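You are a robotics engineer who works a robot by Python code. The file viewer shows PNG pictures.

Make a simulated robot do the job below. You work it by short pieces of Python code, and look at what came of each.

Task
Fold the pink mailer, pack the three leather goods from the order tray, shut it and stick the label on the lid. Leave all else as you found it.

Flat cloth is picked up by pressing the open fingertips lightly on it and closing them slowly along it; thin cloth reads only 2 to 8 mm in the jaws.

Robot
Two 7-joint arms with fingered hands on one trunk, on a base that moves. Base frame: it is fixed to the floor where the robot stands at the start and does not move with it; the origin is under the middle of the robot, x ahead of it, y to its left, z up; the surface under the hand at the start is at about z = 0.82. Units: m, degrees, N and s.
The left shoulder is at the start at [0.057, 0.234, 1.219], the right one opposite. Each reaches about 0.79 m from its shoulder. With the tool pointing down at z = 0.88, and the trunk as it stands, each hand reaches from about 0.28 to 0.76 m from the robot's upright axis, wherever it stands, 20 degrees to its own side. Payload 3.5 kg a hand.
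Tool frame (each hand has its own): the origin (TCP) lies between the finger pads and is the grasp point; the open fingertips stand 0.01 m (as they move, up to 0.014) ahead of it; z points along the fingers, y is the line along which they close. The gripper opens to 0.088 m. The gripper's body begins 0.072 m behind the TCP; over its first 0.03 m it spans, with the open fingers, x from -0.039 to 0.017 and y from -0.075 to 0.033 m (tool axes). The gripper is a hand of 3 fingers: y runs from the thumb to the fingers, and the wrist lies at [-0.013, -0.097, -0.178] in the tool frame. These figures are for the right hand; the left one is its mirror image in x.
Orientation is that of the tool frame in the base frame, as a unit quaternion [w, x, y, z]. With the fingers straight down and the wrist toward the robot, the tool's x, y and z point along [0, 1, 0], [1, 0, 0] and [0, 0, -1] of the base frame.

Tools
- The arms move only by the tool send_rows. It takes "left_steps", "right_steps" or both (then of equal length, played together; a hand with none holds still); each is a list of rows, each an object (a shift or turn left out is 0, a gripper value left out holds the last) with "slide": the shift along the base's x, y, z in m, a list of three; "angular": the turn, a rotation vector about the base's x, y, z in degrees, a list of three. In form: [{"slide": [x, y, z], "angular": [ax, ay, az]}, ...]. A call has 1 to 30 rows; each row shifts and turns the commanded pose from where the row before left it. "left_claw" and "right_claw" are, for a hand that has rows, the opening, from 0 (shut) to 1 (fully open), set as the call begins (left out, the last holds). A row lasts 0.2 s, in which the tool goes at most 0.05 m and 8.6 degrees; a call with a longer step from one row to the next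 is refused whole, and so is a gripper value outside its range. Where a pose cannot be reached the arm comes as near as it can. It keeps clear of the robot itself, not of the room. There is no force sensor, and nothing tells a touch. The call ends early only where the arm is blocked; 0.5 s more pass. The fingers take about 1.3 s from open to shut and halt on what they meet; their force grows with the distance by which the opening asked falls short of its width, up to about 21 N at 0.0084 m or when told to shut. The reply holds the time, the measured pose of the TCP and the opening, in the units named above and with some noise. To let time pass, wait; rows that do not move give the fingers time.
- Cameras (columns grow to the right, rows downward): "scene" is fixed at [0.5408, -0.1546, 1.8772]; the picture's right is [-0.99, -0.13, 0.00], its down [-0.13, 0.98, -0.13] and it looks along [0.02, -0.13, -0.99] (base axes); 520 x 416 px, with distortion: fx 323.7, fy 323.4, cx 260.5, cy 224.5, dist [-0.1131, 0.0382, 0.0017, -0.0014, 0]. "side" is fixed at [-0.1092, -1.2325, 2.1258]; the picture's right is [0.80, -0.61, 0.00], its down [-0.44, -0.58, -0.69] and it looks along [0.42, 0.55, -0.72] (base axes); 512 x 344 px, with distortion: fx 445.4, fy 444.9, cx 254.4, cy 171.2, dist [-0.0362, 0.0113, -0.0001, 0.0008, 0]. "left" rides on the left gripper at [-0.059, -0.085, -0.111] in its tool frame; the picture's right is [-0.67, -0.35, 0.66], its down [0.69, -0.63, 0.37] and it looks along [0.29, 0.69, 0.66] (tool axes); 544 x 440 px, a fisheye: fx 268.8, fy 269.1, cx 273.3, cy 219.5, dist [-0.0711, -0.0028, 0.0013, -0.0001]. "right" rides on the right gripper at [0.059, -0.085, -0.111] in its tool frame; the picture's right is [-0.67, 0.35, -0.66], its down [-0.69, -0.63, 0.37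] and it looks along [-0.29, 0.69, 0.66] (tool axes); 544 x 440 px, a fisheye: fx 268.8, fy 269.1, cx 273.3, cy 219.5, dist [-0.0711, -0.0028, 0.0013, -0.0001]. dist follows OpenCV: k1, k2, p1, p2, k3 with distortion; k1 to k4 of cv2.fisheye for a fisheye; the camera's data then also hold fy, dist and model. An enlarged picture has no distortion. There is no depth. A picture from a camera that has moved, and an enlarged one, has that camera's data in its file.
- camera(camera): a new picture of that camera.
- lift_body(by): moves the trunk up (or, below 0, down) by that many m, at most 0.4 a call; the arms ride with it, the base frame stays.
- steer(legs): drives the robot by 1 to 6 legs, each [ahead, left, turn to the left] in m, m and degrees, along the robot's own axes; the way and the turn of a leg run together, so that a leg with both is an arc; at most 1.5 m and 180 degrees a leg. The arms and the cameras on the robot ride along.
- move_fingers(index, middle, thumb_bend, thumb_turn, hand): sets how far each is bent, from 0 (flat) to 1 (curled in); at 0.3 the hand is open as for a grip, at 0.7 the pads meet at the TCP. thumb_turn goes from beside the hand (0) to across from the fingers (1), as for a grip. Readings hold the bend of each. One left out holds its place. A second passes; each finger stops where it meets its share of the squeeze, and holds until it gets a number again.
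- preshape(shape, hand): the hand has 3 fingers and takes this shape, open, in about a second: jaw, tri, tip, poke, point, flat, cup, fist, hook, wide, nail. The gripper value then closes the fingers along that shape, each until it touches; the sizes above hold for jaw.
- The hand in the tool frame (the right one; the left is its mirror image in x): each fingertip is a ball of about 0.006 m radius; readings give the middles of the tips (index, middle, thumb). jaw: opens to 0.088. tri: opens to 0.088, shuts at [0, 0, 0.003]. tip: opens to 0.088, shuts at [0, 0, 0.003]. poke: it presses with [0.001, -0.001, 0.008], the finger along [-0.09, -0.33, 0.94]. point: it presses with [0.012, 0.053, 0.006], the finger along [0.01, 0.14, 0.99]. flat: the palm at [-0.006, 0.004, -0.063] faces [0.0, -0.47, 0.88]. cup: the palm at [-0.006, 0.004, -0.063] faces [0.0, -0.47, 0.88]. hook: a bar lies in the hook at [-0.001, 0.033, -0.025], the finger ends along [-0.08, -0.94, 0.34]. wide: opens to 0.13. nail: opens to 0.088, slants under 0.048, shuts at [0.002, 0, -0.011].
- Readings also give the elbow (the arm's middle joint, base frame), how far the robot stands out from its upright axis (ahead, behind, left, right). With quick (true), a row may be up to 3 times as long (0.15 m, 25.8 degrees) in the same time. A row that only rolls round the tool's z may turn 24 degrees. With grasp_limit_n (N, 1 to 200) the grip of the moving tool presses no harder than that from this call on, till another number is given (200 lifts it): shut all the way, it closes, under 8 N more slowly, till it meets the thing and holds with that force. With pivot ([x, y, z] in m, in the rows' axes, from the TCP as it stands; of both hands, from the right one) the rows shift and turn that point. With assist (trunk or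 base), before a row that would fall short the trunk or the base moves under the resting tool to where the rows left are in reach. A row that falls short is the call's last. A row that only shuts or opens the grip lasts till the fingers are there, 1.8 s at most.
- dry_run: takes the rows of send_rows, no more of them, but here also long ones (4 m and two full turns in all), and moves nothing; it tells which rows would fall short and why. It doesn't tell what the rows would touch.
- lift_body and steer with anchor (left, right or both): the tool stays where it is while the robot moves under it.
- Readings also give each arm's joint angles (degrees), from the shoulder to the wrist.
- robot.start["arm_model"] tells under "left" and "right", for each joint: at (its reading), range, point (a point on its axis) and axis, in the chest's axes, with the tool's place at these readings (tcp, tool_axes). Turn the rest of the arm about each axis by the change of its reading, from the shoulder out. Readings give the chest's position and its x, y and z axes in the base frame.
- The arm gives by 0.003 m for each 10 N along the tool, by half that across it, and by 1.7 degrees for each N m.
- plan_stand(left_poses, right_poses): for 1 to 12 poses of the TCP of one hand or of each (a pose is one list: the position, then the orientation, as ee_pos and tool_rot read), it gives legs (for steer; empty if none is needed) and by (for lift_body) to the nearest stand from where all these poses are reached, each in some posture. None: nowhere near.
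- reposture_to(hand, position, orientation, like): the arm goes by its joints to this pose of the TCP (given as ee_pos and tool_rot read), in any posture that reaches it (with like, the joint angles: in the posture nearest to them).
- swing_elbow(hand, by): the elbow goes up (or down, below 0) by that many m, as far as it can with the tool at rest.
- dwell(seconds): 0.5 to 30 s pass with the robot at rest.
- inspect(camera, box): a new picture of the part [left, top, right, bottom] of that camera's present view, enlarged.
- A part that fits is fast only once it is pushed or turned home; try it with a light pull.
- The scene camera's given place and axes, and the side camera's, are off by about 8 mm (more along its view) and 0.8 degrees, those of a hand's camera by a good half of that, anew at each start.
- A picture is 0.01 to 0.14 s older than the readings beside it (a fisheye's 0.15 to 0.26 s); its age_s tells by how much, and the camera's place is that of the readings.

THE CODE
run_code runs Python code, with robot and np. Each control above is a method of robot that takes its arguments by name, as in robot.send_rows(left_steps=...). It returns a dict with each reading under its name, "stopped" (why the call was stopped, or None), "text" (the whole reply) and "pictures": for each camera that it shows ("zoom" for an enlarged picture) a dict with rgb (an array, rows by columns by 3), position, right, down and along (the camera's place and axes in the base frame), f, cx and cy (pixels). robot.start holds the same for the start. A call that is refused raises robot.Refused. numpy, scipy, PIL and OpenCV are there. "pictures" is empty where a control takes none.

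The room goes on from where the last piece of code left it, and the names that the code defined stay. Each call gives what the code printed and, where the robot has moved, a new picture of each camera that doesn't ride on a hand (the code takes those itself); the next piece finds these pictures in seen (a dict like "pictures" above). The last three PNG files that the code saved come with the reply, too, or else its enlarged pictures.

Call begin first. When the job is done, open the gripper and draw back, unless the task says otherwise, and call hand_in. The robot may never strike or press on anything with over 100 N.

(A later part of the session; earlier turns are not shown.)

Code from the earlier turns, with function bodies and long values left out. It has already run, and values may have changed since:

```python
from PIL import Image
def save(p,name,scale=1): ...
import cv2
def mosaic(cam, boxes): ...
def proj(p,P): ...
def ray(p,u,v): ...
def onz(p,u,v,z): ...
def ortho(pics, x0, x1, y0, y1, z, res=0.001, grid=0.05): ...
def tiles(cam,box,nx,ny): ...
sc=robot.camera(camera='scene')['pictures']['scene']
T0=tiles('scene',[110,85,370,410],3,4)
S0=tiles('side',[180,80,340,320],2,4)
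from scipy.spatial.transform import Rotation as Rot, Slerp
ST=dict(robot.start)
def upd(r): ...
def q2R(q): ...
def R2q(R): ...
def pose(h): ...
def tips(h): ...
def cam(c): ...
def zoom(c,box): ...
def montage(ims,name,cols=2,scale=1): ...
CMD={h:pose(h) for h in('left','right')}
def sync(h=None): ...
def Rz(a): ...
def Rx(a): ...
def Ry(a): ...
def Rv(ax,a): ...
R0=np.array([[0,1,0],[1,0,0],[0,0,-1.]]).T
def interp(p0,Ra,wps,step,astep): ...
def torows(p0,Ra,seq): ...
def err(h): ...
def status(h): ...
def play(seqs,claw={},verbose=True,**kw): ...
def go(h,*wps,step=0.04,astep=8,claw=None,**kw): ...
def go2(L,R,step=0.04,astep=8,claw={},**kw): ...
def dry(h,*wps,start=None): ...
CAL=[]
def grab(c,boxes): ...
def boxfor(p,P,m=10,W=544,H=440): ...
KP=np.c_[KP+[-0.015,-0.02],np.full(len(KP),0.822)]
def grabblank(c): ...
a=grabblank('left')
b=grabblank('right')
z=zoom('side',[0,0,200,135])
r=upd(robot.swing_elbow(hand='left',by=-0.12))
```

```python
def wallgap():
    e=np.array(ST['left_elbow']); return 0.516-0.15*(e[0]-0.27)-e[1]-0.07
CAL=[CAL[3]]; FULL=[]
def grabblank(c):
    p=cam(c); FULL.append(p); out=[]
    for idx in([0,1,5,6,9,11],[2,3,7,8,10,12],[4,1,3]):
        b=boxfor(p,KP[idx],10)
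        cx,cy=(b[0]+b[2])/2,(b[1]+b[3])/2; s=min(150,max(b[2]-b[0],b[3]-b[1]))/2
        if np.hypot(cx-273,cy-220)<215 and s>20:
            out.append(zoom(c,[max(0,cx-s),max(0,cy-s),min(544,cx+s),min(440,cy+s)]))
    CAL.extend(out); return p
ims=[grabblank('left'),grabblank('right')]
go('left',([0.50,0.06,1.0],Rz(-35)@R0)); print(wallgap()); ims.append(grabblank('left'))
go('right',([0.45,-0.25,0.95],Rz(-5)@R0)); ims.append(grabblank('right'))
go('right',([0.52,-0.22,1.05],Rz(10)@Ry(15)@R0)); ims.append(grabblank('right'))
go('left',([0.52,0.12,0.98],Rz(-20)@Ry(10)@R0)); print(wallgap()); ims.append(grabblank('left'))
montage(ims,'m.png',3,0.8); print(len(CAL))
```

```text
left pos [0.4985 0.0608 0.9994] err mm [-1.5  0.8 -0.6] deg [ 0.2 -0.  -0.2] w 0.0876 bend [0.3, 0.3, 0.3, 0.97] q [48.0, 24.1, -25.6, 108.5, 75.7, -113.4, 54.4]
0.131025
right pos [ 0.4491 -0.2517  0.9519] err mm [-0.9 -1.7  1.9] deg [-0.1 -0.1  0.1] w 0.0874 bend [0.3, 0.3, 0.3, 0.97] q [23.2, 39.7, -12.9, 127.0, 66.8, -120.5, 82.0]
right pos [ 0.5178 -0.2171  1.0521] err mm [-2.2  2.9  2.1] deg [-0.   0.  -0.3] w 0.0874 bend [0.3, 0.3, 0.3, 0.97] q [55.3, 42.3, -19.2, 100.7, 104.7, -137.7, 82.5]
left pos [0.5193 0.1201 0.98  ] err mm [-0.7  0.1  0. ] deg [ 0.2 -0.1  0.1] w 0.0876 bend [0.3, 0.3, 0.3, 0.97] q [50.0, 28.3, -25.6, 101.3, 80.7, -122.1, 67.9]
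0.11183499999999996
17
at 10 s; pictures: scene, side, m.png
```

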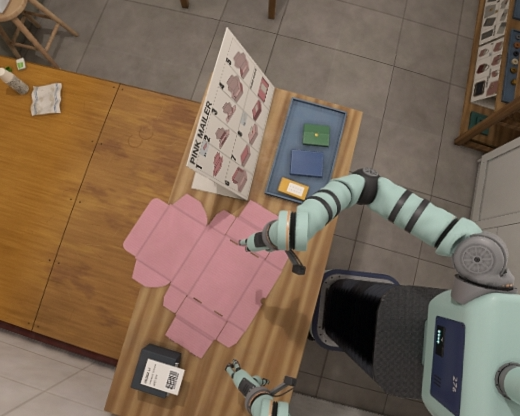

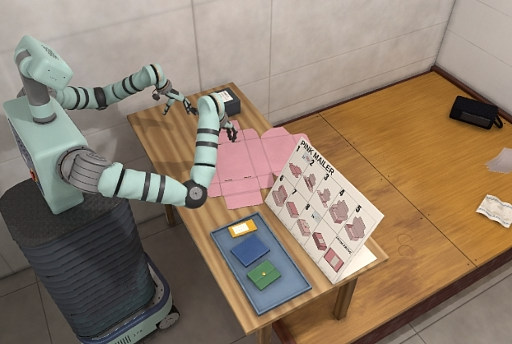

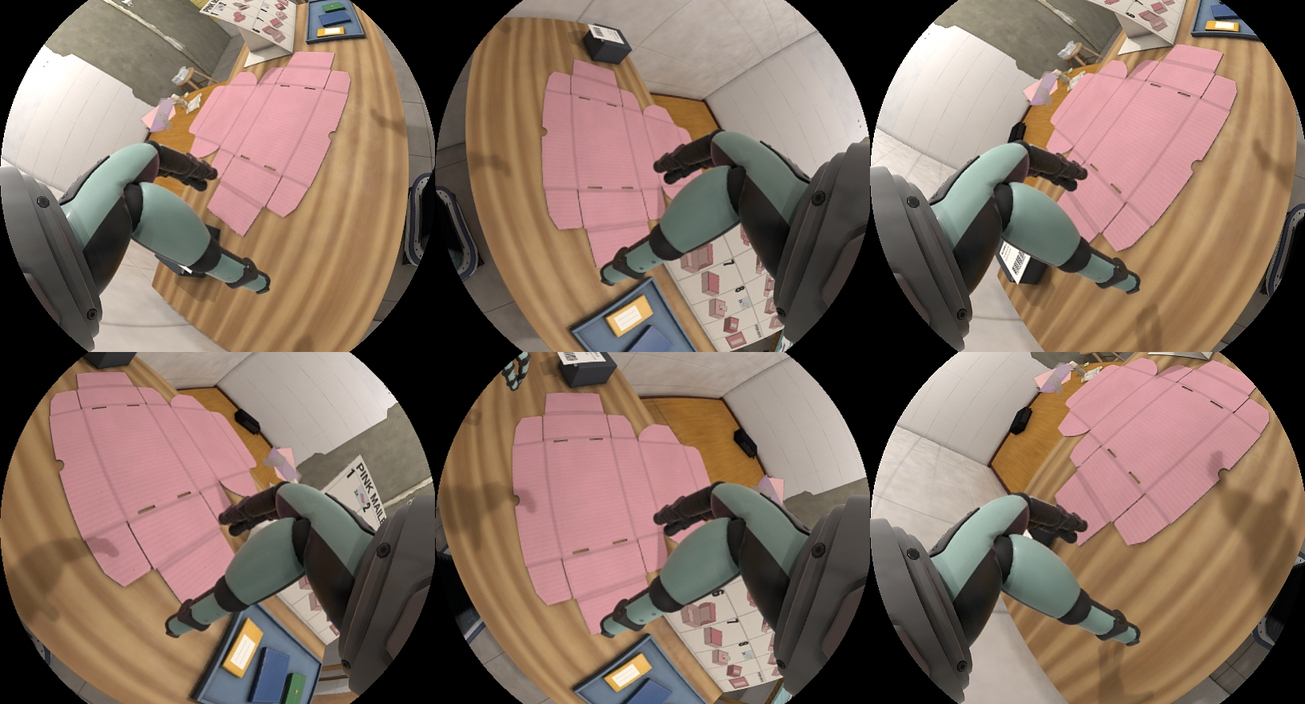

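```python
from scipy.optimize import least_squares
px=np.array([(474,321),(441,393),(675,412),(643,484),(500,528),(350,233),(293,358),(822,447),(766,572),(341,441),(442,212),(777,365),(516,95),(817,232),(424,258),(358,395),(759,407),(697,548),(519,224),(718,316)],float)
KS=np.c_[1.05-px[:,1]/1000,0.45-px[:,0]/1000,np.full(len(px),0.82)]
def pinkness(rgb):
    f=rgb.astype(np.float32); s=f.sum(-1)+20
    return np.clip(((f[...,2]-f[...,1])/s+0.05)/0.06,0,1)*np.clip((f[...,0]-f[...,1])/s/0.05,0,1)*np.clip((s-150)/100,0,1)
def patch(p,c,half,res=0.0005,z=None):
    n=int(half/res); g=np.arange(-n,n+1)*res
    X,Y=np.meshgrid(c[0]+g,c[1]+g,indexing='ij'); P=np.stack([X,Y,np.full_like(X,c[2])],-1)
    uv=proj(p,P).astype(np.float32); h,w=p['rgb'].shape[:2]
    m=(uv[...,0]>1)&(uv[...,1]>1)&(uv[...,0]<w-2)&(uv[...,1]<h-2)
    if 'pk' not in p: p['pk']=pinkness(p['rgb'])
    return cv2.remap(p['pk'],uv[...,0],uv[...,1],cv2.INTER_LINEAR),m
TPL=[]
for k in KS:
    best=max(T0,key=lambda p:patch(p,k,0.016)[1].mean()); t,m=patch(best,k,0.016)
    if m.mean()<1:
        t=np.zeros_like(t)
        for p in T0:
            a,m=patch(p,k,0.016); t[m]=a[m]
    TPL.append(t)
def match(p,i,guess,search):
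    a,m=patch(p,guess,0.016+search)
    if not m[m.shape[0]//2,m.shape[1]//2]: return None
    s=cv2.matchTemplate(a,TPL[i],cv2.TM_CCOEFF_NORMED); r,c=np.unravel_index(s.argmax(),s.shape); n=s.shape[0]//2
    if s.max()<0.6 or min(r,c)==0 or max(r,c)==2*n: return None
    if m[r:r+65,c:c+65].mean()<0.95: return None
    P=guess+np.array([(r-n)*0.0005,(c-n)*0.0005,0]); return P,s.max()
for p in T0: p['name']='scene'
for p in S0: p['name']='side'
for j,p in enumerate(CAL+FULL):
    o=[(i,match(p,i,KS[i]+[-0.015,-0.01,0],0.022)) for i in range(len(KS))]
    o=[(i,m) for i,m in o if m]
    if o: print(j,p['name'],len(o),np.round(np.median([m[0]-KS[i] for i,m in o],0)*1000,1),np.round(np.std([m[0]-KS[i] for i,m in o],0)*1000,1))
```

```text
0 right 7 [-18.5  -4.    0. ] [1.2 1.2 0. ]
1 left 7 [-21.   -3.5   0. ] [5.1 8.  0. ]
2 left 7 [-22.   7.   0.] [1.6 1.7 0. ]
3 left 5 [-21.5   3.5   0. ] [2.  2.7 0. ]
4 right 8 [-21.7 -10.8   0. ] [4.  7.4 0. ]
5 right 5 [-21.  -6.   0.] [0.5 0.7 0. ]
6 right 5 [-21.5 -10.    0. ] [3.1 1.8 0. ]
7 left 3 [-19.  -5.   0.] [0.2 0.4 0. ]
8 left 7 [-18.5  -2.5   0. ] [0.4 0.4 0. ]
9 left 3 [-19.   -4.5   0. ] [1.  0.5 0. ]
10 right 3 [-19.  -5.   0.] [0.2 0.2 0. ]
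11 right 10 [-20.5  -9.    0. ] [1.8 1.6 0. ]
12 right 8 [-19.7  -8.7   0. ] [6.1 2.6 0. ]
13 right 4 [-21.   -5.8   0. ] [0.4 0.3 0. ]
14 right 8 [-19.7  -7.5   0. ] [3.7 6.2 0. ]
15 left 8 [-21.5  -5.7   0. ] [3.2 2.  0. ]
16 left 2 [-19.7  -4.8   0. ] [0.7 0.2 0. ]
17 left 20 [-21.7   1.    0. ] [2.5 6.5 0. ]
18 right 19 [-23.   -8.5   0. ] [2.7 3.4 0. ]
19 left 18 [-18.   -4.2   0. ] [3.6 4.5 0. ]
20 right 20 [-19.2  -6.7   0. ] [8.3 9.9 0. ]
21 right 18 [-21.  -7.   0.] [7.6 6.1 0. ]
22 left 19 [-20.   -4.5   0. ] [2.  3.5 0. ]
at 10 s; pictures: none, as the robot has not moved
```

```python
OBS=[]
def collect(pics,off,search):
    for p in pics:
        for i in range(len(KS)):
            m=match(p,i,KS[i]+off,search)
            if m and m[1]>0.7: OBS.append((p,i,proj(p,m[0])))
collect(CAL+FULL,np.array([-0.020,-0.005,0]),0.012)
collect(T0,np.zeros(3),0.003)
collect(S0,np.array([-0.037,-0.028,0]),0.012)
print(len(OBS))
CAMS=['left','right','scene','side']
COR={c:np.zeros(6) for c in CAMS}
def fixed(p,cor=None):
    cor=COR[p['name']] if cor is None else cor
    q=dict(p)
    if p['name'] in('left','right'):
        Rt=p['pose'][1]; Rc=Rot.from_rotvec(Rt@cor[3:]).as_matrix(); t=Rt@cor[:3]
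    else: Rc=Rot.from_rotvec(cor[3:]).as_matrix(); t=cor[:3]
    q['position']=p['position']+t
    for k in('right','down','along'): q[k]=Rc@p[k]
    return q
pics=list({id(o[0]):o[0] for o in OBS}.values())
grp=[(p,np.array([o[1] for o in OBS if o[0] is p]),np.array([o[2] for o in OBS if o[0] is p])) for p in pics]
poseids={}
for p in pics:
    if 'pose' in p: poseids.setdefault((p['name'],tuple(p['pose'][0])),len(poseids))
def resid(x,show=False):
    C=x[:24].reshape(4,6); P=x[24:24+3*len(KS)].reshape(-1,3); D=x[24+3*len(KS):].reshape(-1,6); out=[]
    for p,ii,uv in grp:
        c=C[CAMS.index(p['name'])].copy()
        if 'pose' in p: c=c+D[poseids[(p['name'],tuple(p['pose'][0]))]]
        q=fixed(p,c); d=np.linalg.norm(P[ii]-q['position'],axis=1)[:,None]
        e=(proj(q,P[ii])-uv)/q['f']*d/(0.001 if p.get('model') else 0.0005)
        if show: print(p['name'],len(ii),np.round(np.median(np.abs(e)),2),np.round(np.abs(e).max(),1),end=' | ')
        out.append(e.ravel())
    sig=np.array([[.004]*3+[.007]*3]*2+[[.008]*3+[.014]*3]*2)
    out.append((C/sig).ravel()); out.append((D/np.array([.0005]*3+[.0015]*3)).ravel())
    return np.concatenate(out)
x0=np.r_[np.zeros(24),(KS+[-0.02,-0.005,0]).ravel(),np.zeros(6*len(poseids))]
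sol=least_squares(resid,x0,loss='soft_l1',x_scale=0.001)
resid(sol.x,True)
C=sol.x[:24].reshape(4,6); PB=sol.x[24:24+3*len(KS)].reshape(-1,3)
print(); print(np.round(C[:,:3]*1000,1),np.round(np.degrees(C[:,3:]),2)); print(np.round(PB,4))
for i,c in enumerate(CAMS): COR[c]=C[i]
```

```text
247
right 7 0.38 1.6 | left 7 0.44 13.8 | left 3 0.28 1.3 | left 5 0.37 1.7 | right 9 0.39 1.8 | right 5 0.57 1.0 | right 6 0.37 10.5 | left 3 0.3 1.2 | left 7 0.27 0.8 | left 3 0.4 1.2 | right 3 0.21 0.5 | right 10 0.33 1.2 | right 8 0.22 1.0 | right 4 0.67 1.2 | right 8 0.13 0.8 | left 8 0.15 11.2 | left 2 0.56 1.2 | left 18 0.65 9.5 | right 18 0.82 2.2 | left 16 0.49 1.8 | right 16 0.45 1.7 | right 17 0.36 1.0 | left 19 0.54 1.2 | scene 1 0.08 0.1 | scene 5 0.21 0.4 | scene 2 0.21 0.4 | scene 7 0.16 0.7 | scene 4 0.32 0.4 | scene 3 0.24 0.4 | scene 2 0.42 0.5 | side 7 0.22 1.3 | side 6 0.36 1.5 | side 2 0.12 0.5 | side 2 0.51 1.3 | side 3 0.16 0.5 | side 1 0.07 0.1 | 
[[ 0.1  4.2 -1.2]
 [-2.   2.5  0.2]
 [-2.1  3.5 -9.2]
 [ 1.3 12.  -5.7]] [[-0.29 -0.13  0.3 ]
 [-0.33  0.04 -0.01]
 [-0.54  0.74 -0.39]
 [ 0.4  -0.46 -0.26]]
[[ 7.114e-01 -3.320e-02  8.224e-01]
 [ 6.410e-01 -2.000e-04  8.219e-01]
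 [ 6.207e-01 -2.311e-01  8.227e-01]
 [ 5.496e-01 -1.992e-01  8.224e-01]
 [ 5.070e-01 -5.730e-02  8.219e-01]
 [ 7.986e-01  8.770e-02  8.227e-01]
 [ 6.761e-01  1.450e-01  8.218e-01]
 [ 5.854e-01 -3.764e-01  8.232e-01]
 [ 4.615e-01 -3.204e-01  8.227e-01]
 [ 5.942e-01  9.870e-02  8.215e-01]
 [ 8.183e-01 -2.900e-03  8.233e-01]
 [ 6.664e-01 -3.319e-01  8.229e-01]
 [ 9.326e-01 -7.660e-02  8.233e-01]
 [ 7.972e-01 -3.724e-01  8.230e-01]
 [ 7.737e-01  1.510e-02  8.224e-01]
 [ 6.396e-01  8.170e-02  8.217e-01]
 [ 6.252e-01 -3.142e-01  8.227e-01]
 [ 4.857e-01 -2.523e-01  8.224e-01]
 [ 8.067e-01 -7.830e-02  8.227e-01]
 [ 7.150e-01 -2.742e-01  8.230e-01]]
at 10 s; pictures: none, as the robot has not moved
```

```python
_cam,_zoom=cam,zoom
def cam(c): return fixed(_cam(c))
def zoom(c,box): return fixed(_zoom(c,box))
T0f=[fixed(p) for p in T0]; S0f=[fixed(p) for p in S0]
c=PB[:4].mean(0); d=(PB[0]+PB[1]-PB[2]-PB[3]); th=np.degrees(np.arctan2(d[1],d[0]))-90; print(c,th)
# box frame: a = toward the back (lid), b = to the left
BOX=dict(c=np.array([c[0],c[1],0.82]),th=th)
def B(a,b,z=0,bx=None):
    bx=bx or BOX; return bx['c']+Rz(bx['th'])@np.array([a,b,z])
def toB(P,bx=None):
    bx=bx or BOX; return (np.array(P)-bx['c'])@Rz(bx['th'])
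def inframe(p,bx=None):
    bx=bx or BOX; q=dict(p); R=Rz(bx['th']); q['position']=(p['position']-bx['c'])@R
    for k in('right','down','along'): q[k]=p[k]@R
    return q
save(ortho([inframe(p) for p in T0f],-0.16,0.38,-0.28,0.28,0.0025,0.0004,0.02),'o.png')
scf=fixed(sc|{'name':'scene'})
save(ortho([scf]+T0f,0.2,1.05,-0.9,0.45,0.82,0.001),'o2.png')
print(np.round(toB(PB),4))
```

```text
[ 0.63065051 -0.11593063  0.82235399] -24.64317013462339
[[ 0.0389  0.1088  0.0024]
 [-0.0389  0.1095  0.0019]
 [ 0.0389 -0.1089  0.0027]
 [-0.0389 -0.1095  0.0024]
 [-0.1368  0.0017  0.0019]
 [ 0.0677  0.2551  0.0027]
 [-0.0674  0.2561  0.0018]
 [ 0.0675 -0.2557  0.0032]
 [-0.0685 -0.2563  0.0027]
 [-0.1226  0.1799  0.0015]
 [ 0.1235  0.181   0.0033]
 [ 0.1226 -0.1814  0.0029]
 [ 0.258   0.1617  0.0033]
 [ 0.2584 -0.1637  0.003 ]
 [ 0.0753  0.1788  0.0024]
 [-0.0743  0.1834  0.0017]
 [ 0.0777 -0.1824  0.0027]
 [-0.0748 -0.1844  0.0024]
 [ 0.1443  0.1076  0.0027]
 [ 0.1426 -0.1087  0.003 ]]
at 10 s; pictures: o.png, o2.png
```

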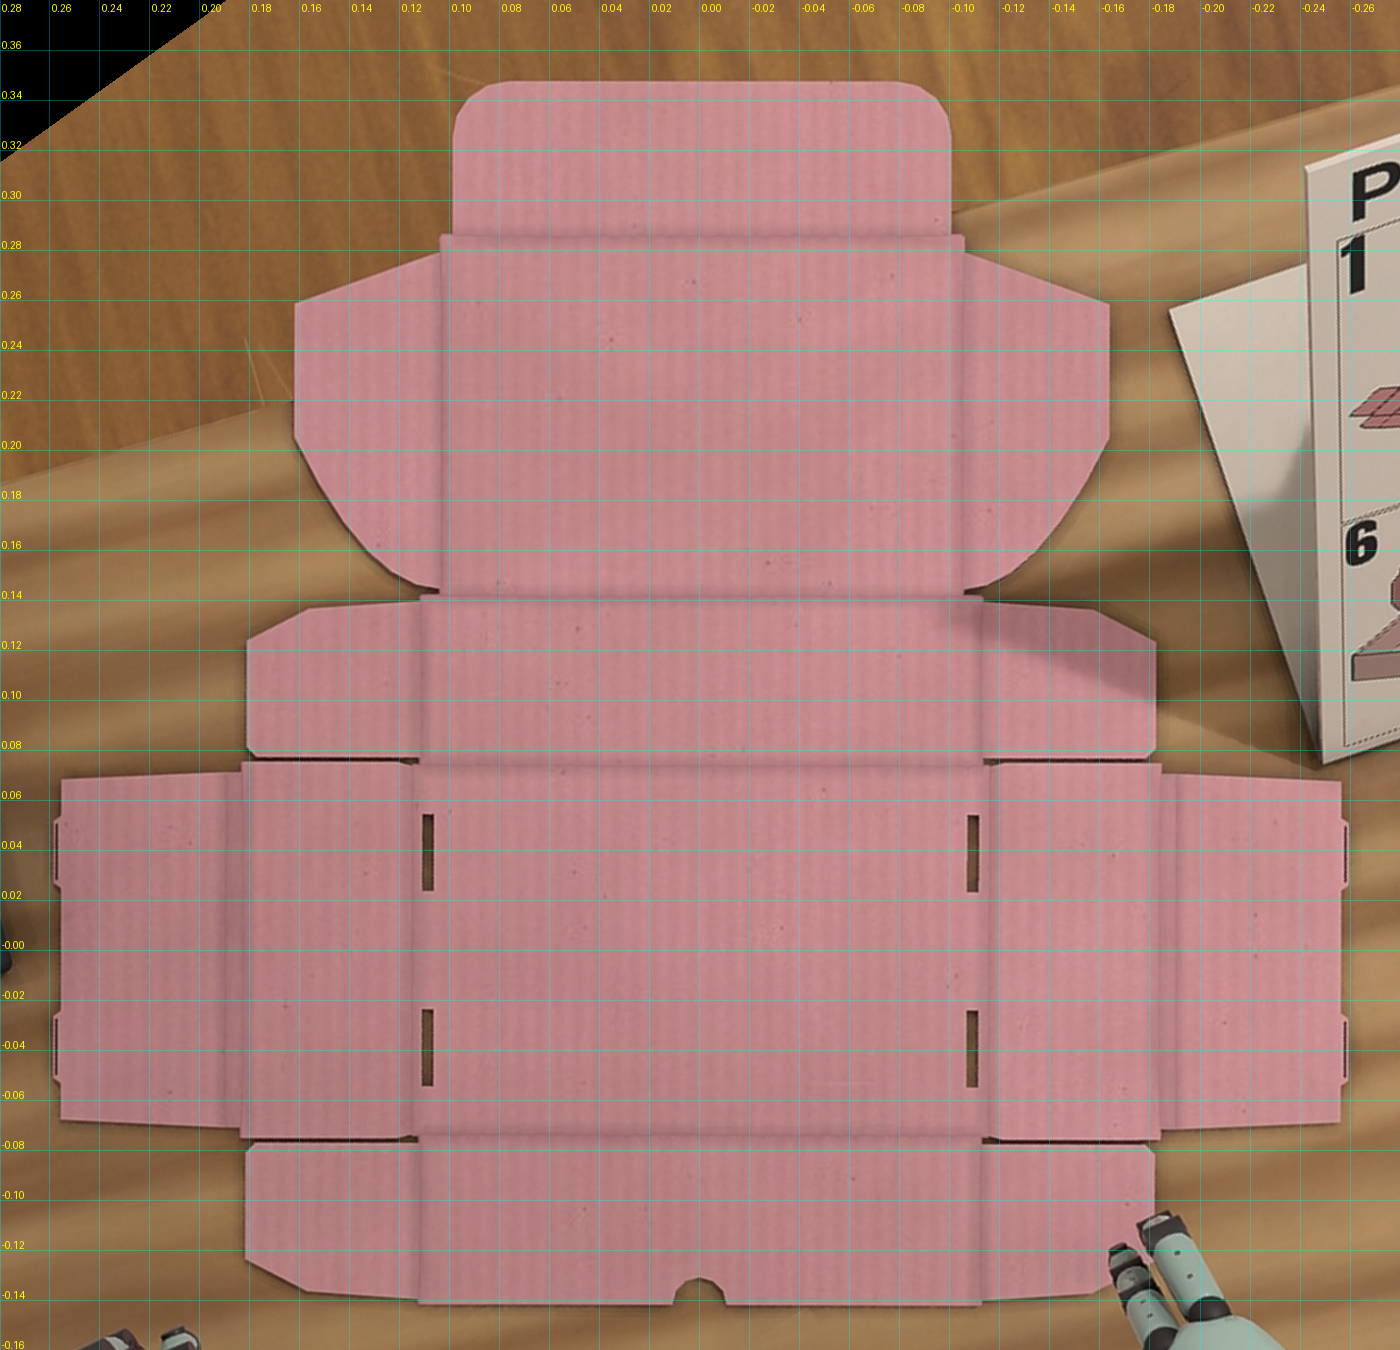

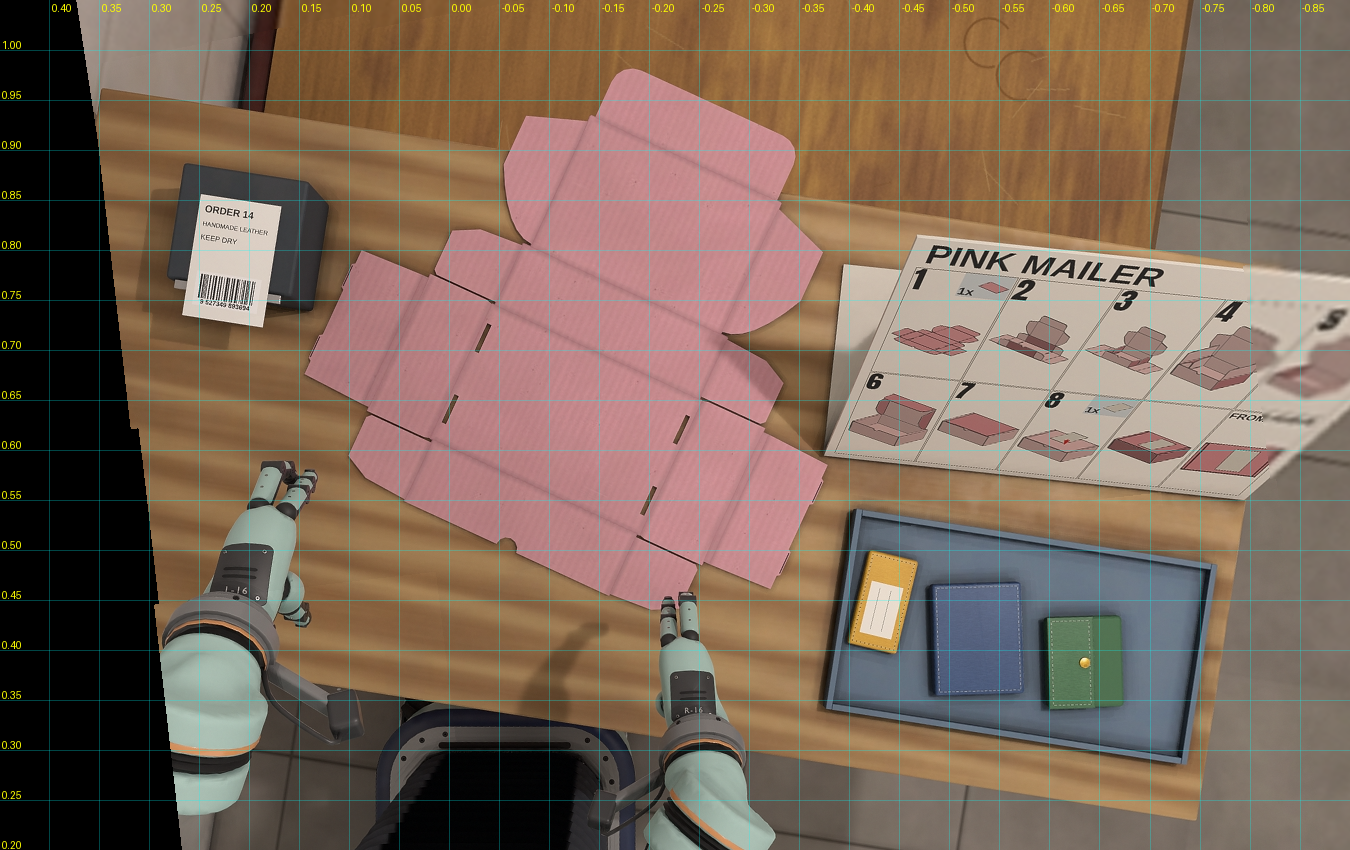

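```python
def settle(t=0.5): upd(robot.dwell(seconds=t))
def shape(h,s): upd(robot.preshape(shape=s,hand=h))
def fingers(h,**kw): upd(robot.move_fingers(hand=h,**kw))
def claw(h,v,**kw): return play({h:[CMD[h]]},{h:v},**kw)
def look(c,P,half):
    p=cam(c); P=np.array(P,float); uv=proj(p,P); d=np.linalg.norm(P-p['position']); s=half/d*p['f']
    H,W=p['rgb'].shape[:2]; sx=s*(1 if c in('left','right') else W/H)
    return zoom(c,[max(0,uv[0]-sx),max(0,uv[1]-s),min(W,uv[0]+sx),min(H,uv[1]+s)])
def upright(p,up=(0,0,1)):
    # rotate the picture so that world up is up
    u=np.array(up,float); ang=np.degrees(np.arctan2(u@p['right'],-(u@p['down'])))
    return np.array(Image.fromarray(p['rgb']).rotate(ang,Image.BICUBIC))
go2([([0.55,0.12,0.92],Rz(-40)@R0)],[([0.58,-0.08,0.95],R0)]); print(wallgap())
ims=[]
for s,v in [('jaw',None),('nail',None),('nail',0.4),('nail',0.0),('poke',None),('point',None),('hook',None),('flat',None),('wide',None)]:
    if v is None: shape('right',s)
    else: claw('right',v,verbose=False)
    settle(); print(s,v,ST['right_gripper_width'],ST['right_bend'],ST['right_fingertips'])
    ims.append(upright(look('left',pose('right')[0]+[0,0,0.03],0.085)))
montage(ims,'m.png',3,0.85)
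```

```text
left pos [0.5474 0.1213 0.9178] err mm [-2.6  1.3 -2.2] deg [ 0.2 -0.2  0.1] w 0.0876 bend [0.3, 0.3, 0.3, 0.97] q [41.0, 26.1, -21.2, 93.7, 70.2, -92.9, 23.8]
right pos [ 0.5759 -0.0767  0.9518] err mm [-4.1  3.3  1.8] deg [-0.   0.2  0.2] w 0.0875 bend [0.3, 0.3, 0.3, 0.97] q [52.7, 19.9, -32.3, 90.2, 53.2, -109.2, 79.7]
0.11205499999999996
jaw None 0.0875 [0.3, 0.3, 0.3, 0.97] [[0.0043, 0.0491, 0.0022], [-0.0083, 0.0499, 0.0029], [0.0005, -0.05, 0.0008]]
nail None 0.086 [0.31, 0.93, 0.3, 0.97] [[-0.0005, 0.0468, 0.0013], [-0.0079, -0.0032, -0.0387], [0.0005, -0.05, 0.0008]]
nail 0.4 0.0352 [0.63, 0.93, 0.42, 1.0] [[0.0008, 0.024, -0.011], [-0.0077, -0.0033, -0.0396], [0.0005, -0.0253, -0.0113]]
nail 0.0 0.0002 [0.77, 0.95, 0.54, 1.0] [[0.004, 0.0022, -0.0107], [-0.0073, -0.0028, -0.0432], [0.0023, -0.0061, -0.0124]]
poke None 0.0002 [0.71, 0.92, 1.0, 1.0] [[0.0025, -0.0016, 0.0016], [-0.0083, -0.0026, -0.0389], [0.0059, -0.0027, -0.0343]]
point None 0.0002 [0.29, 1.0, 0.99, 0.87] [[0.0118, 0.0534, -0.0001], [-0.0074, -0.0059, -0.048], [0.015, 0.0265, -0.0215]]
hook None 0.0402 [0.59, 0.53, 0.75, 0.13] [[0.0072, 0.0283, -0.0143], [-0.0091, 0.0308, -0.0082], [0.0416, 0.042, -0.0342]]
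flat None 0.0 [0.0, 0.0, 0.33, 0.0] [[0.0103, 0.0812, -0.0205], [-0.009, 0.0888, -0.0168], [0.0331, 0.0479, -0.0394]]
wide None 0.1297 [0.13, 0.15, 0.0, 1.0] [[0.0048, 0.0697, -0.0112], [-0.0084, 0.0709, -0.0106], [0.0001, -0.0709, -0.0131]]
at 29 s; pictures: scene, side, m.png
```

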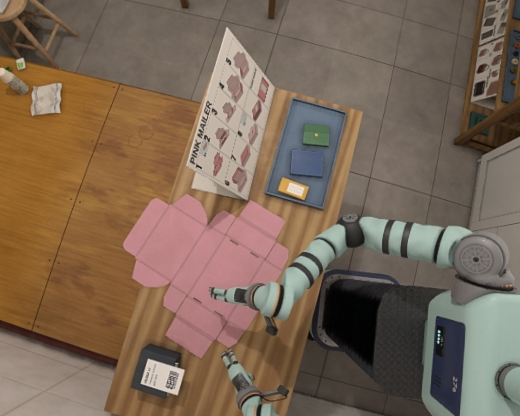

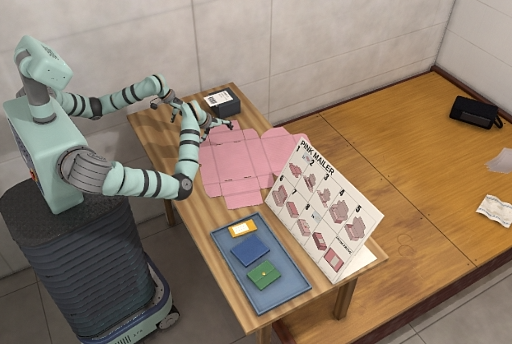

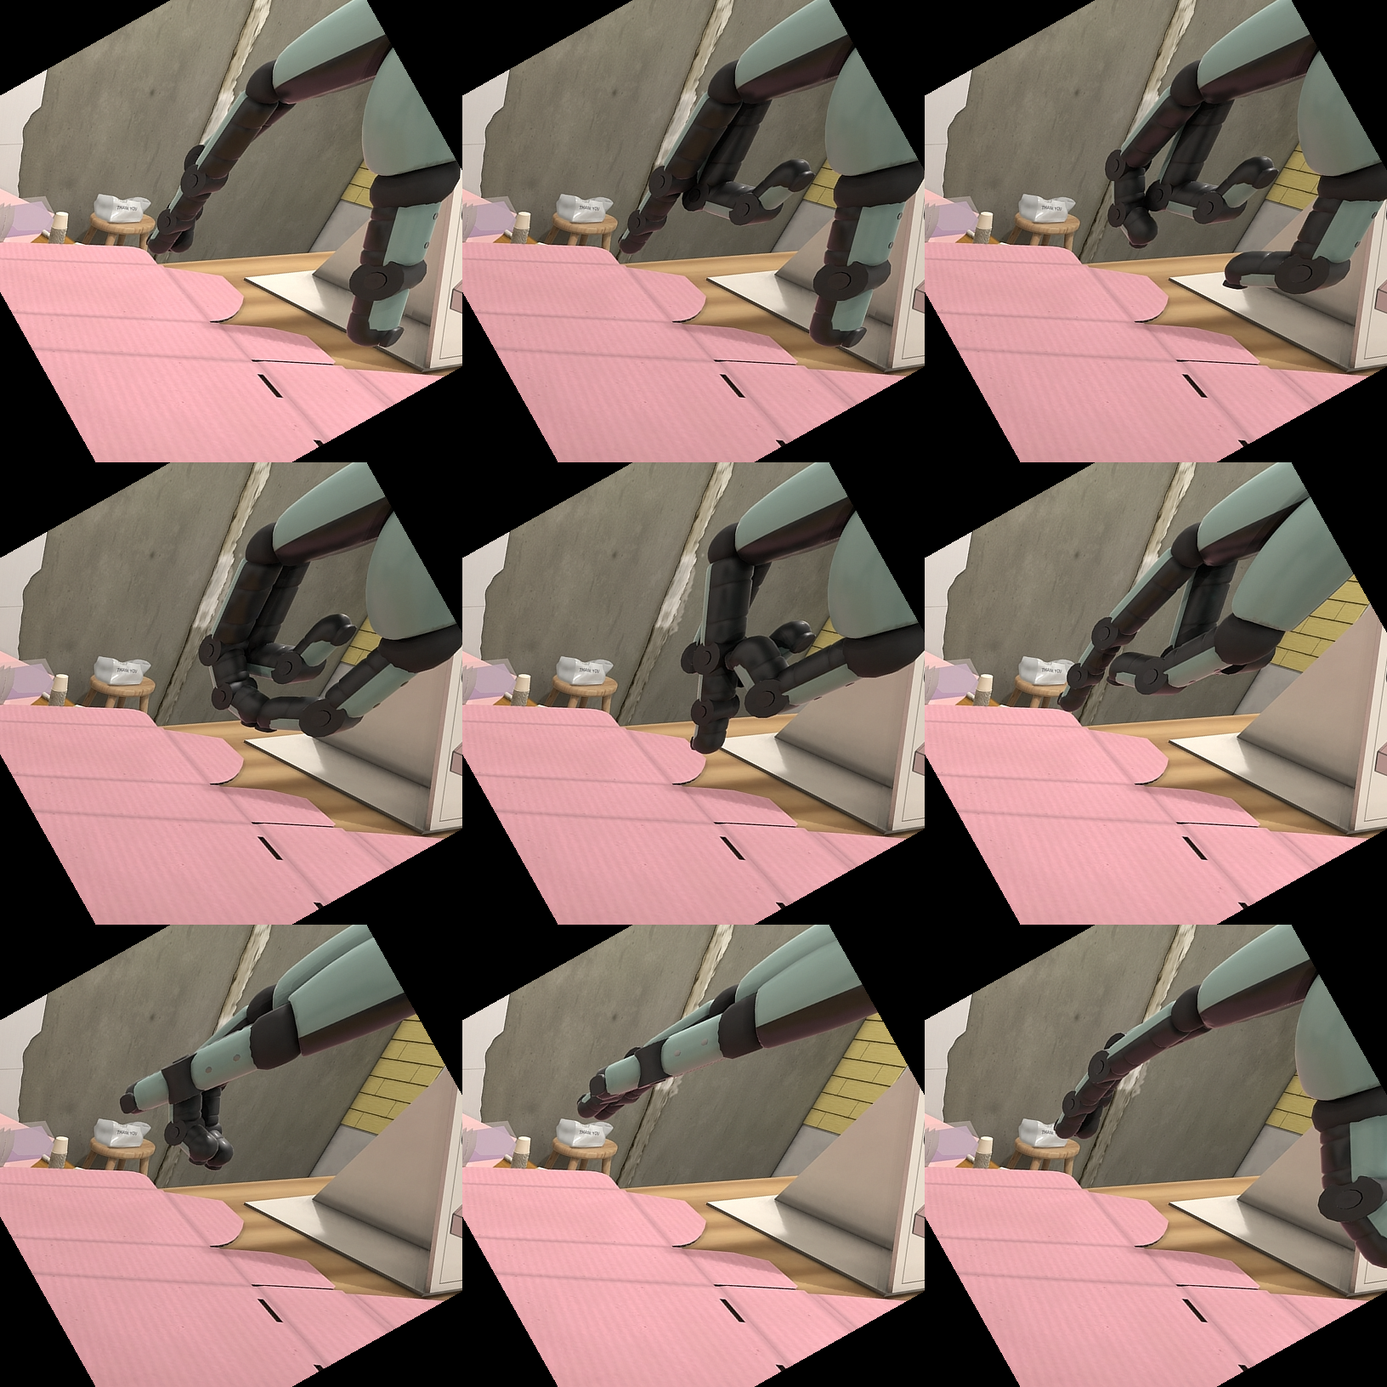

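```python
status('right'); status('left')
shape('right','nail'); claw('right',0.5); settle(); print(ST['right_fingertips'],ST['right_bend'])
go('right',([0.56,-0.06,0.99],Rz(20)@R0)); settle(); status('right')
t=tips('right')
ims=[upright(look('left',t[0],0.025)),upright(look('left',t[2],0.025)),upright(look('right',t[0],0.025)),upright(look('right',t[2],0.025))]
montage(ims,'m.png',2,1)
```

```text
right pos [ 0.5771 -0.0783  0.9523] err mm [-2.9  1.7  2.3] deg [-0.1  0.1  0.2] w 0.1297 bend [0.13, 0.15, 0.0, 1.0] q [52.7, 20.0, -32.2, 90.2, 53.3, -109.2, 79.6]
left pos [0.5473 0.1211 0.918 ] err mm [-2.7  1.1 -2. ] deg [ 0.2 -0.2  0.1] w 0.0876 bend [0.3, 0.3, 0.3, 0.97] q [41.0, 26.1, -21.2, 93.8, 70.2, -92.9, 23.8]
right pos [ 0.5771 -0.0783  0.9523] err mm [-2.9  1.7  2.3] deg [-0.1  0.1  0.2] w 0.0429 bend [0.57, 0.93, 0.38, 1.0] q [52.7, 20.0, -32.2, 90.2, 53.3, -109.2, 79.6]
[[0.0005, 0.0286, -0.0108], [-0.0069, -0.0033, -0.0394], [0.0, -0.0276, -0.0107]] [0.57, 0.93, 0.38, 1.0]
right pos [ 0.5582 -0.0589  0.9913] err mm [-1.8  1.1  1.3] deg [ 0.3 -0.  -0.2] w 0.0431 bend [0.57, 0.93, 0.38, 1.0] q [54.7, 23.1, -30.3, 95.7, 65.4, -107.1, 63.4]
right pos [ 0.5583 -0.0589  0.9912] err mm [-1.7  1.1  1.2] deg [ 0.1 -0.1 -0.2] w 0.0431 bend [0.57, 0.93, 0.38, 1.0] q [54.7, 23.1, -30.2, 95.6, 65.5, -107.1, 63.5]
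at 34 s; pictures: scene, side, m.png
```

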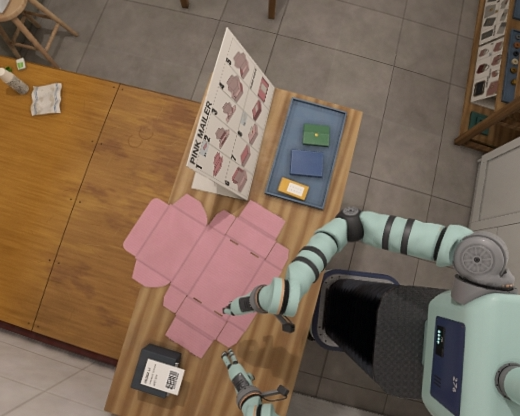

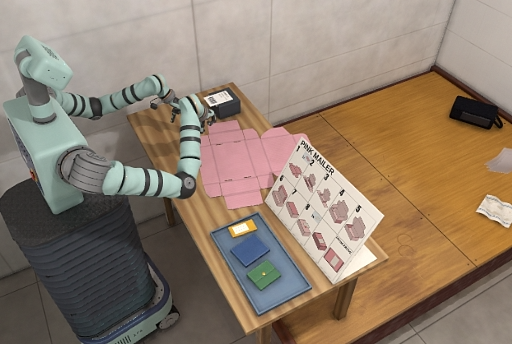

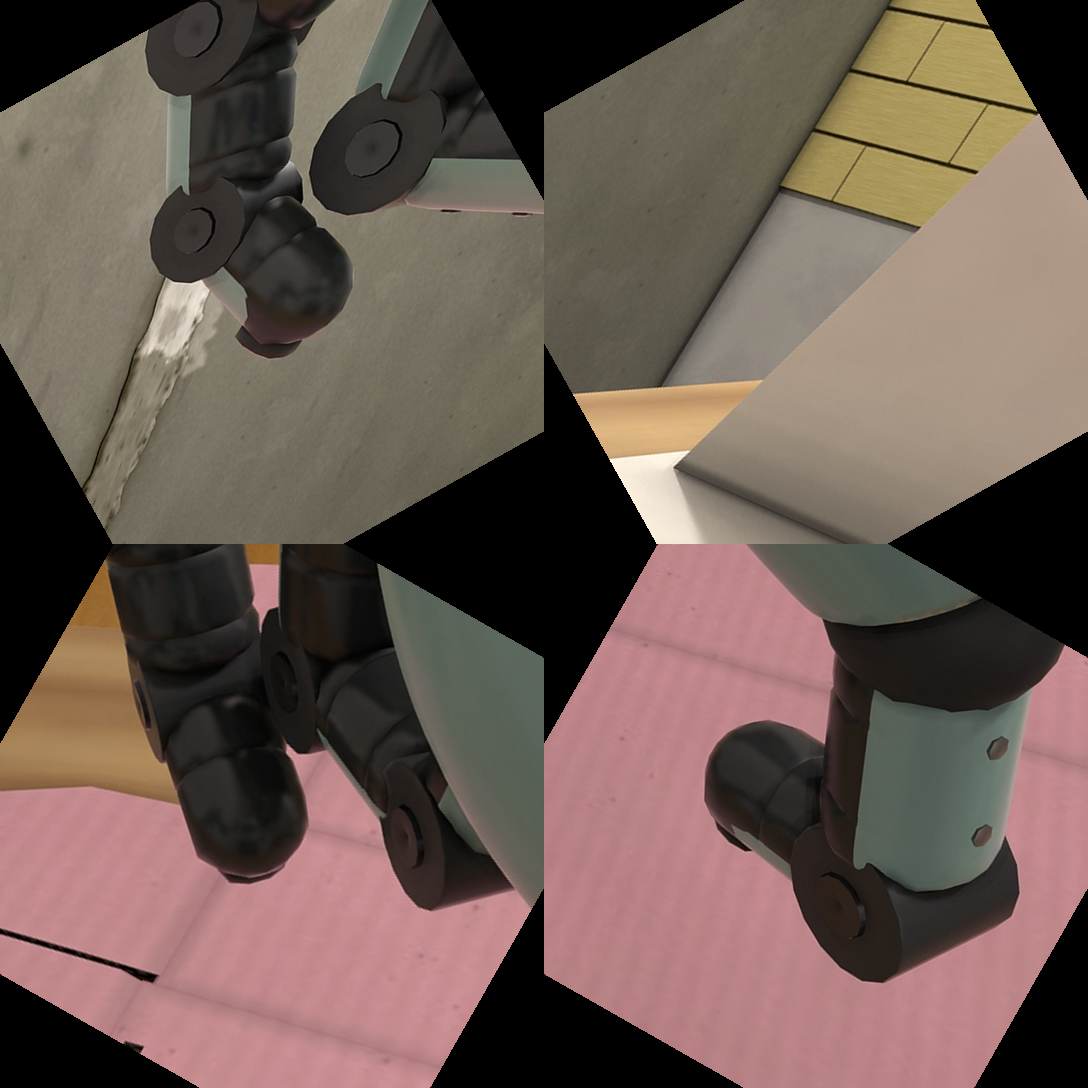

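```python
def trim(h,n=1):
    for _ in range(n):
        e,a=err(h)
        if np.linalg.norm(e)<0.6 and np.linalg.norm(a)<0.5: break
        upd(robot.send_rows(**{h+'_steps':[{'slide':[float(-x/1000) for x in e],'angular':[float(-x) for x in a]}]}))
shape('right','jaw')
go2([([0.48,0.18,0.98],Rz(-30)@R0)],[([0.48,-0.12,0.98],Rz(0)@R0)])
r=upd(robot.steer(legs=[[0,-0.09,0]])); sync(); print(r['text'])
for c in('left','right'):
    p=cam(c); z=look(c,B(0,0,0),0.17)
    o=[(i,match(z,i,PB[i],0.012)) for i in range(len(KS))]; o=[(i,m) for i,m in o if m]
    print(c,len(o),np.round(np.median([m[0]-PB[i] for i,m in o],0)*1000,1))
```

```text
left pos [0.4772 0.1782 0.9808] err mm [-2.8 -1.8  0.8] deg [-0.1  0.1  0. ] w 0.0876 bend [0.3, 0.3, 0.3, 0.97] q [34.6, 38.1, -15.5, 118.0, 80.9, -109.0, 49.2]
right pos [ 0.4779 -0.1197  0.98  ] err mm [-2.1  0.3  0. ] deg [-0.   0.3  0.2] w 0.0855 bend [0.31, 0.3, 0.3, 0.97] q [42.5, 27.8, -28.9, 118.7, 70.0, -133.3, 97.6]
time: 38.5
left_ee_pos: [0.4775, 0.0897, 0.9802]
left_tool_rot: [0.0, 0.866, 0.501, 0.0]
left_gripper_width: 0.0876
left_shape: jaw
left_bend: [0.3, 0.3, 0.3, 0.97]
left_fingertips: [[-0.0048, 0.049, 0.0022], [0.0088, 0.0499, 0.0028], [0.0003, -0.051, 0.0007]]
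left_joint angles: [34.6, 38.1, -15.5, 118.0, 80.9, -109.1, 49.2]
left_elbow: [0.2157, 0.3107, 1.0065]
right_ee_pos: [0.4793, -0.2088, 0.9798]
right_tool_rot: [-0.003, 0.706, 0.709, -0.002]
right_gripper_width: 0.0855
right_shape: jaw
right_bend: [0.31, 0.3, 0.3, 0.97]
right_fingertips: [[0.0048, 0.0499, 0.0019], [-0.0096, 0.0499, 0.003], [-0.0006, -0.0491, 0.0007]]
right_joint angles: [42.5, 27.8, -28.9, 118.7, 70.1, -133.3, 97.6]
right_elbow: [0.2545, -0.4265, 1.0034]
trunk travel left (down, up): [-0.277, 0.178]
robot x, y, heading: [-0.0026, -0.09, 0.3]
stands out: [0.543, 0.23, 0.474, 0.411]
chest position: [-0.0008, -0.0887, 1.2008]
chest axes: [[0.9962, 0.0017, -0.0875], [-0.0017, 1.0, 0.0005], [0.0875, -0.0003, 0.9962]]
left 16 [-0.2 -0.5  0. ]
right 16 [0.2 3.  0. ]
at 38 s; pictures: scene, side, 141_zoom.png, 144_zoom.png
```

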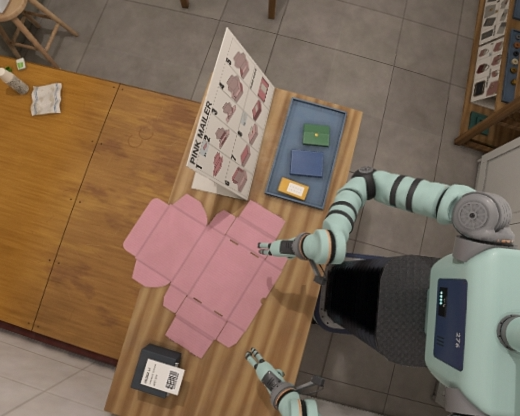

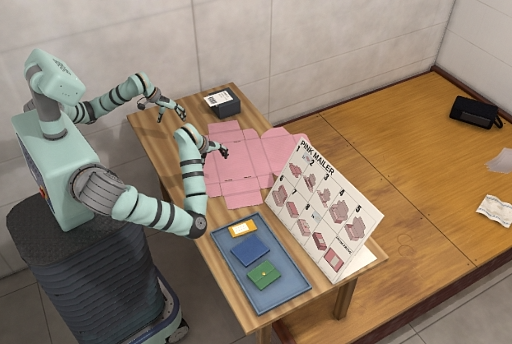

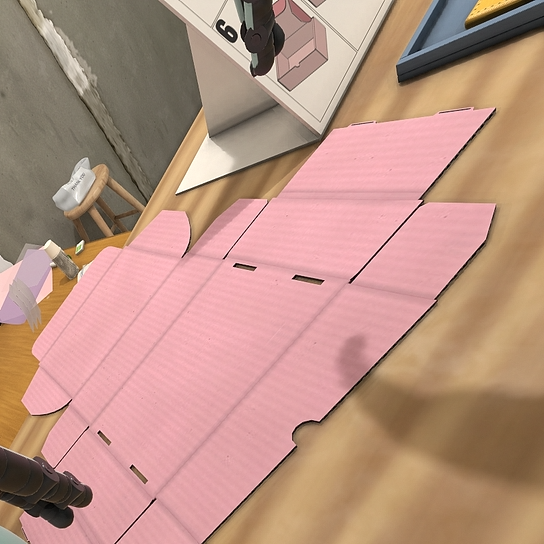

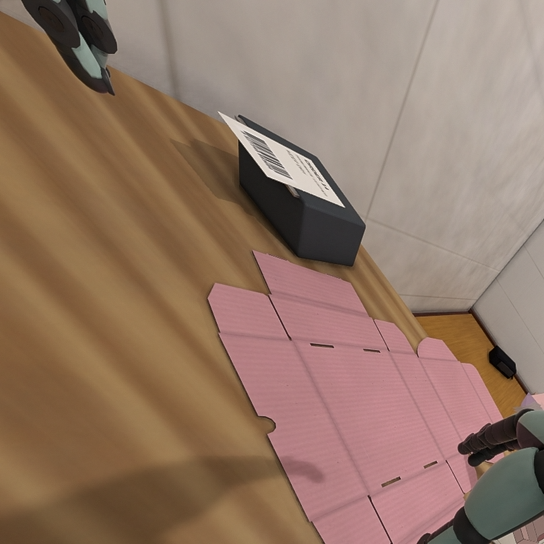

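```python
def mir(P): return [(a,-b) for a,b in P]
ear=[(0.077,0.112),(0.077,0.178),(0.081,0.182),(0.124,0.182),(0.137,0.157),(0.1395,0.112)]
PAN={}
def addp(n,par,hp,hd,poly): PAN[n]=dict(par=par,hp=None if hp is None else np.array([*hp,0.001]),hd=None if hd is None else np.array([*hd,0.]),poly=np.array([[a,b,0.001] for a,b in poly]))
addp('base',None,None,None,[(-.074,-.1155),(-.074,.1155),(.074,.1155),(.074,-.1155)])
addp('front','base',(-.074,0),(0,1),[(-.074,.1125),(-.1415,.1125),(-.1415,.011),(-.134,.008),(-.131,0),(-.134,-.008),(-.1415,-.011),(-.1415,-.1125),(-.074,-.1125)])
addp('back','base',(.074,0),(0,-1),[(.074,.1125),(.141,.1125),(.141,-.1125),(.074,-.1125)])
addp('lid','back',(.141,0),(0,-1),[(.141,.1045),(.286,.1045),(.286,-.1045),(.141,-.1045)])
addp('tuck','lid',(.286,0),(0,-1),[(.286,.0995),(.325,.0995),(.341,.093),(.3475,.077),(.3475,-.077),(.341,-.093),(.325,-.0995),(.286,-.0995)])
for s,S in((1,'L'),(-1,'R')):
    f=(lambda P:P) if s>0 else mir
    addp('earF'+S,'front',(0,s*.112),(s,0),f([(-a,b) for a,b in ear]))
    addp('earB'+S,'back',(0,s*.112),(s,0),f(ear))
    addp('dust'+S,'lid',(0,s*.1045),(s,0),f([(.1445,.1045),(.147,.117),(.157,.132),(.178,.148),(.205,.163),(.258,.163),(.279,.1045)]))
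    addp('side'+S,'base',(0,s*.1155),(s,0),f([(-.0755,.1155),(-.0755,.1835),(.0755,.1835),(.0755,.1155)]))
    addp('spine'+S,'side'+S,(0,s*.1835),(s,0),f([(-.0715,.1835),(-.0715,.190),(.0715,.190),(.0715,.1835)]))
    addp('inner'+S,'spine'+S,(0,s*.190),(s,0),f([(-.0715,.190),(-.068,.256),(-.053,.256),(-.051,.259),(-.027,.259),(-.025,.256),(.025,.256),(.027,.259),(.051,.259),(.053,.256),(.068,.256),(.0715,.190)]))
    addp('slotF'+S,'base',None,None,f([(-.024,.1065),(-.0545,.1065),(-.0545,.1115),(-.024,.1115)]))
    addp('slotB'+S,'base',None,None,f([(.024,.1065),(.0545,.1065),(.0545,.1115),(.024,.1115)]))
ANG={}
def fold(n,P,ang=None):
    ang=ANG if ang is None else ang; P=np.array(P,float)
    while n:
        p=PAN[n]
        if p['hp'] is not None: P=(P-p['hp'])@Rv(p['hd'],ang.get(n,0)).T+p['hp']
        n=p['par']
    return P
def W(n,P,ang=None,bx=None):
    bx=bx or BOX; return fold(n,P,ang)@Rz(bx['th']).T+bx['c']
def overlay(p,ang=None,bx=None,scale=1,names=None,pts=[]):
    im=np.ascontiguousarray(cv2.resize(p['rgb'],None,fx=scale,fy=scale,interpolation=cv2.INTER_CUBIC))
    for n in names or PAN:
        P=W(n,PAN[n]['poly'],ang,bx); P=np.concatenate([np.linspace(P[i],P[(i+1)%len(P)],6) for i in range(len(P))])
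        if ((P-p['position'])@p['along']).min()<0.01: continue
        uv=(proj(p,P)+.5)*scale-.5; cv2.polylines(im,[np.int32(uv*16)],False,(0,255,255),1,cv2.LINE_AA,4)
    for P in pts:
        uv=(proj(p,P)+.5)*scale-.5; cv2.circle(im,(int(uv[0]),int(uv[1])),3,(255,255,0),1)
    return im
def topview(half=0.3,c=None): return look('scene',BOX['c'] if c is None else c,half)
def fitpose(pics,names=None,search=(0.02,4),verbose=True):
    # 2D pose of the base from the four slots
    global BOX
    g=np.array([[sa*a,sb*b,0.0015] for sa in(1,-1) for sb in(1,-1) for a in np.linspace(.026,.0525,8) for b in(.108,.109,.110)])
    ring=np.array([[sa*a,sb*b,0.002] for sa in(1,-1) for sb in(1,-1) for a,b in [(a,b) for a in np.linspace(.026,.0525,8) for b in(.104,.114)]+[(a,b) for a in(.021,.0575) for b in(.107,.108,.109,.110,.111)]])
    ims=[cv2.GaussianBlur(p['rgb'][...,0].astype(np.float32)+p['rgb'][...,2],(0,0),1.0) for p in pics]
    def sc(x):
        R=Rz(BOX['th']+x[2]); t=BOX['c']+[x[0],x[1],0]; s=0
        for p,im in zip(pics,ims):
            for P,w in((g,1),(ring,-1)):
                uv=proj(p,P@R.T+t).astype(np.float32); s+=w*cv2.remap(im,uv[None,:,0],uv[None,:,1],cv2.INTER_LINEAR,borderMode=cv2.BORDER_REPLICATE).mean()
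        return s
    d,a=search
    best=min(((x,y,t) for x in np.arange(-d,d+1e-6,0.004) for y in np.arange(-d,d+1e-6,0.002) for t in np.arange(-a,a+.1,2)),key=sc)
    from scipy.optimize import minimize
    r=minimize(lambda x:sc(x*[.001,.001,.5]),np.array(best)/[.001,.001,.5],method='Nelder-Mead',options=dict(initial_simplex=np.array(best)/[.001,.001,.5]+np.vstack([np.zeros(3),np.eye(3)*1.5]),xatol=.05,fatol=.01))
    x=r.x*[.001,.001,.5]; BOX=dict(c=BOX['c']+[x[0],x[1],0],th=BOX['th']+x[2])
    if verbose: print('box',np.round(BOX['c'],4),round(BOX['th'],2),'moved',np.round(x[:2]*1000,1),round(x[2],2),'score',round(r.fun/len(pics),1))
Rr=Rz(-10)@R0
go('right',(B(0,0,0.04),Rr)); trim('right'); status('right')
for z in(0.016,0.012,0.0095):
    go('right',(B(0,0,z),Rr)); print(np.round(tips('right')[:,2],4),ST['right_fingertips'])
save(upright(look('left',B(0,0,0.02),0.08)),'z.png')
```

```text
right pos [ 0.632  -0.1156  0.8594] err mm [ 1.3  0.3 -0.6] deg [-0.1 -0.1  0. ] w 0.0855 bend [0.31, 0.3, 0.3, 0.97] q [61.9, 8.6, -43.5, 54.9, 37.6, -84.2, 83.9]
right pos [ 0.6297 -0.1156  0.8599] err mm [-1.   0.3 -0.1] deg [-0.2 -0.1  0. ] w 0.0855 bend [0.31, 0.3, 0.3, 0.97] q [61.6, 8.8, -43.4, 55.5, 37.7, -84.7, 84.0]
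right pos [ 0.6311 -0.1156  0.8355] err mm [ 0.4  0.3 -0.5] deg [-0.2  0.   0. ] w 0.0855 bend [0.31, 0.3, 0.3, 0.97] q [61.4, 7.3, -44.9, 50.6, 35.3, -79.3, 83.1]
[0.8336 0.8325 0.8348] [[0.0048, 0.0499, 0.0019], [-0.0096, 0.0499, 0.003], [-0.0006, -0.0491, 0.0007]]
right pos [ 0.6296 -0.1145  0.8328] err mm [-1.1  1.4  0.8] deg [-0.1 -0.1  0. ] w 0.0854 bend [0.31, 0.3, 0.3, 0.97] q [61.3, 7.1, -45.2, 50.1, 34.8, -78.6, 83.1]
[0.831 0.83  0.832] [[0.0048, 0.0499, 0.0019], [-0.0104, 0.0499, 0.0029], [-0.0006, -0.0491, 0.0007]]
right pos [ 0.6296 -0.1142  0.8329] err mm [-1.1  1.7  3.4] deg [-0.3 -0.4  0. ] w 0.0854 bend [0.31, 0.3, 0.3, 0.97] q [61.1, 7.0, -45.4, 50.2, 34.4, -78.3, 83.3]
[0.8314 0.8301 0.8318] [[0.0048, 0.0499, 0.0019], [-0.0091, 0.051, 0.0032], [-0.0006, -0.0491, 0.0007]]
at 43 s; pictures: scene, side, z.png
```

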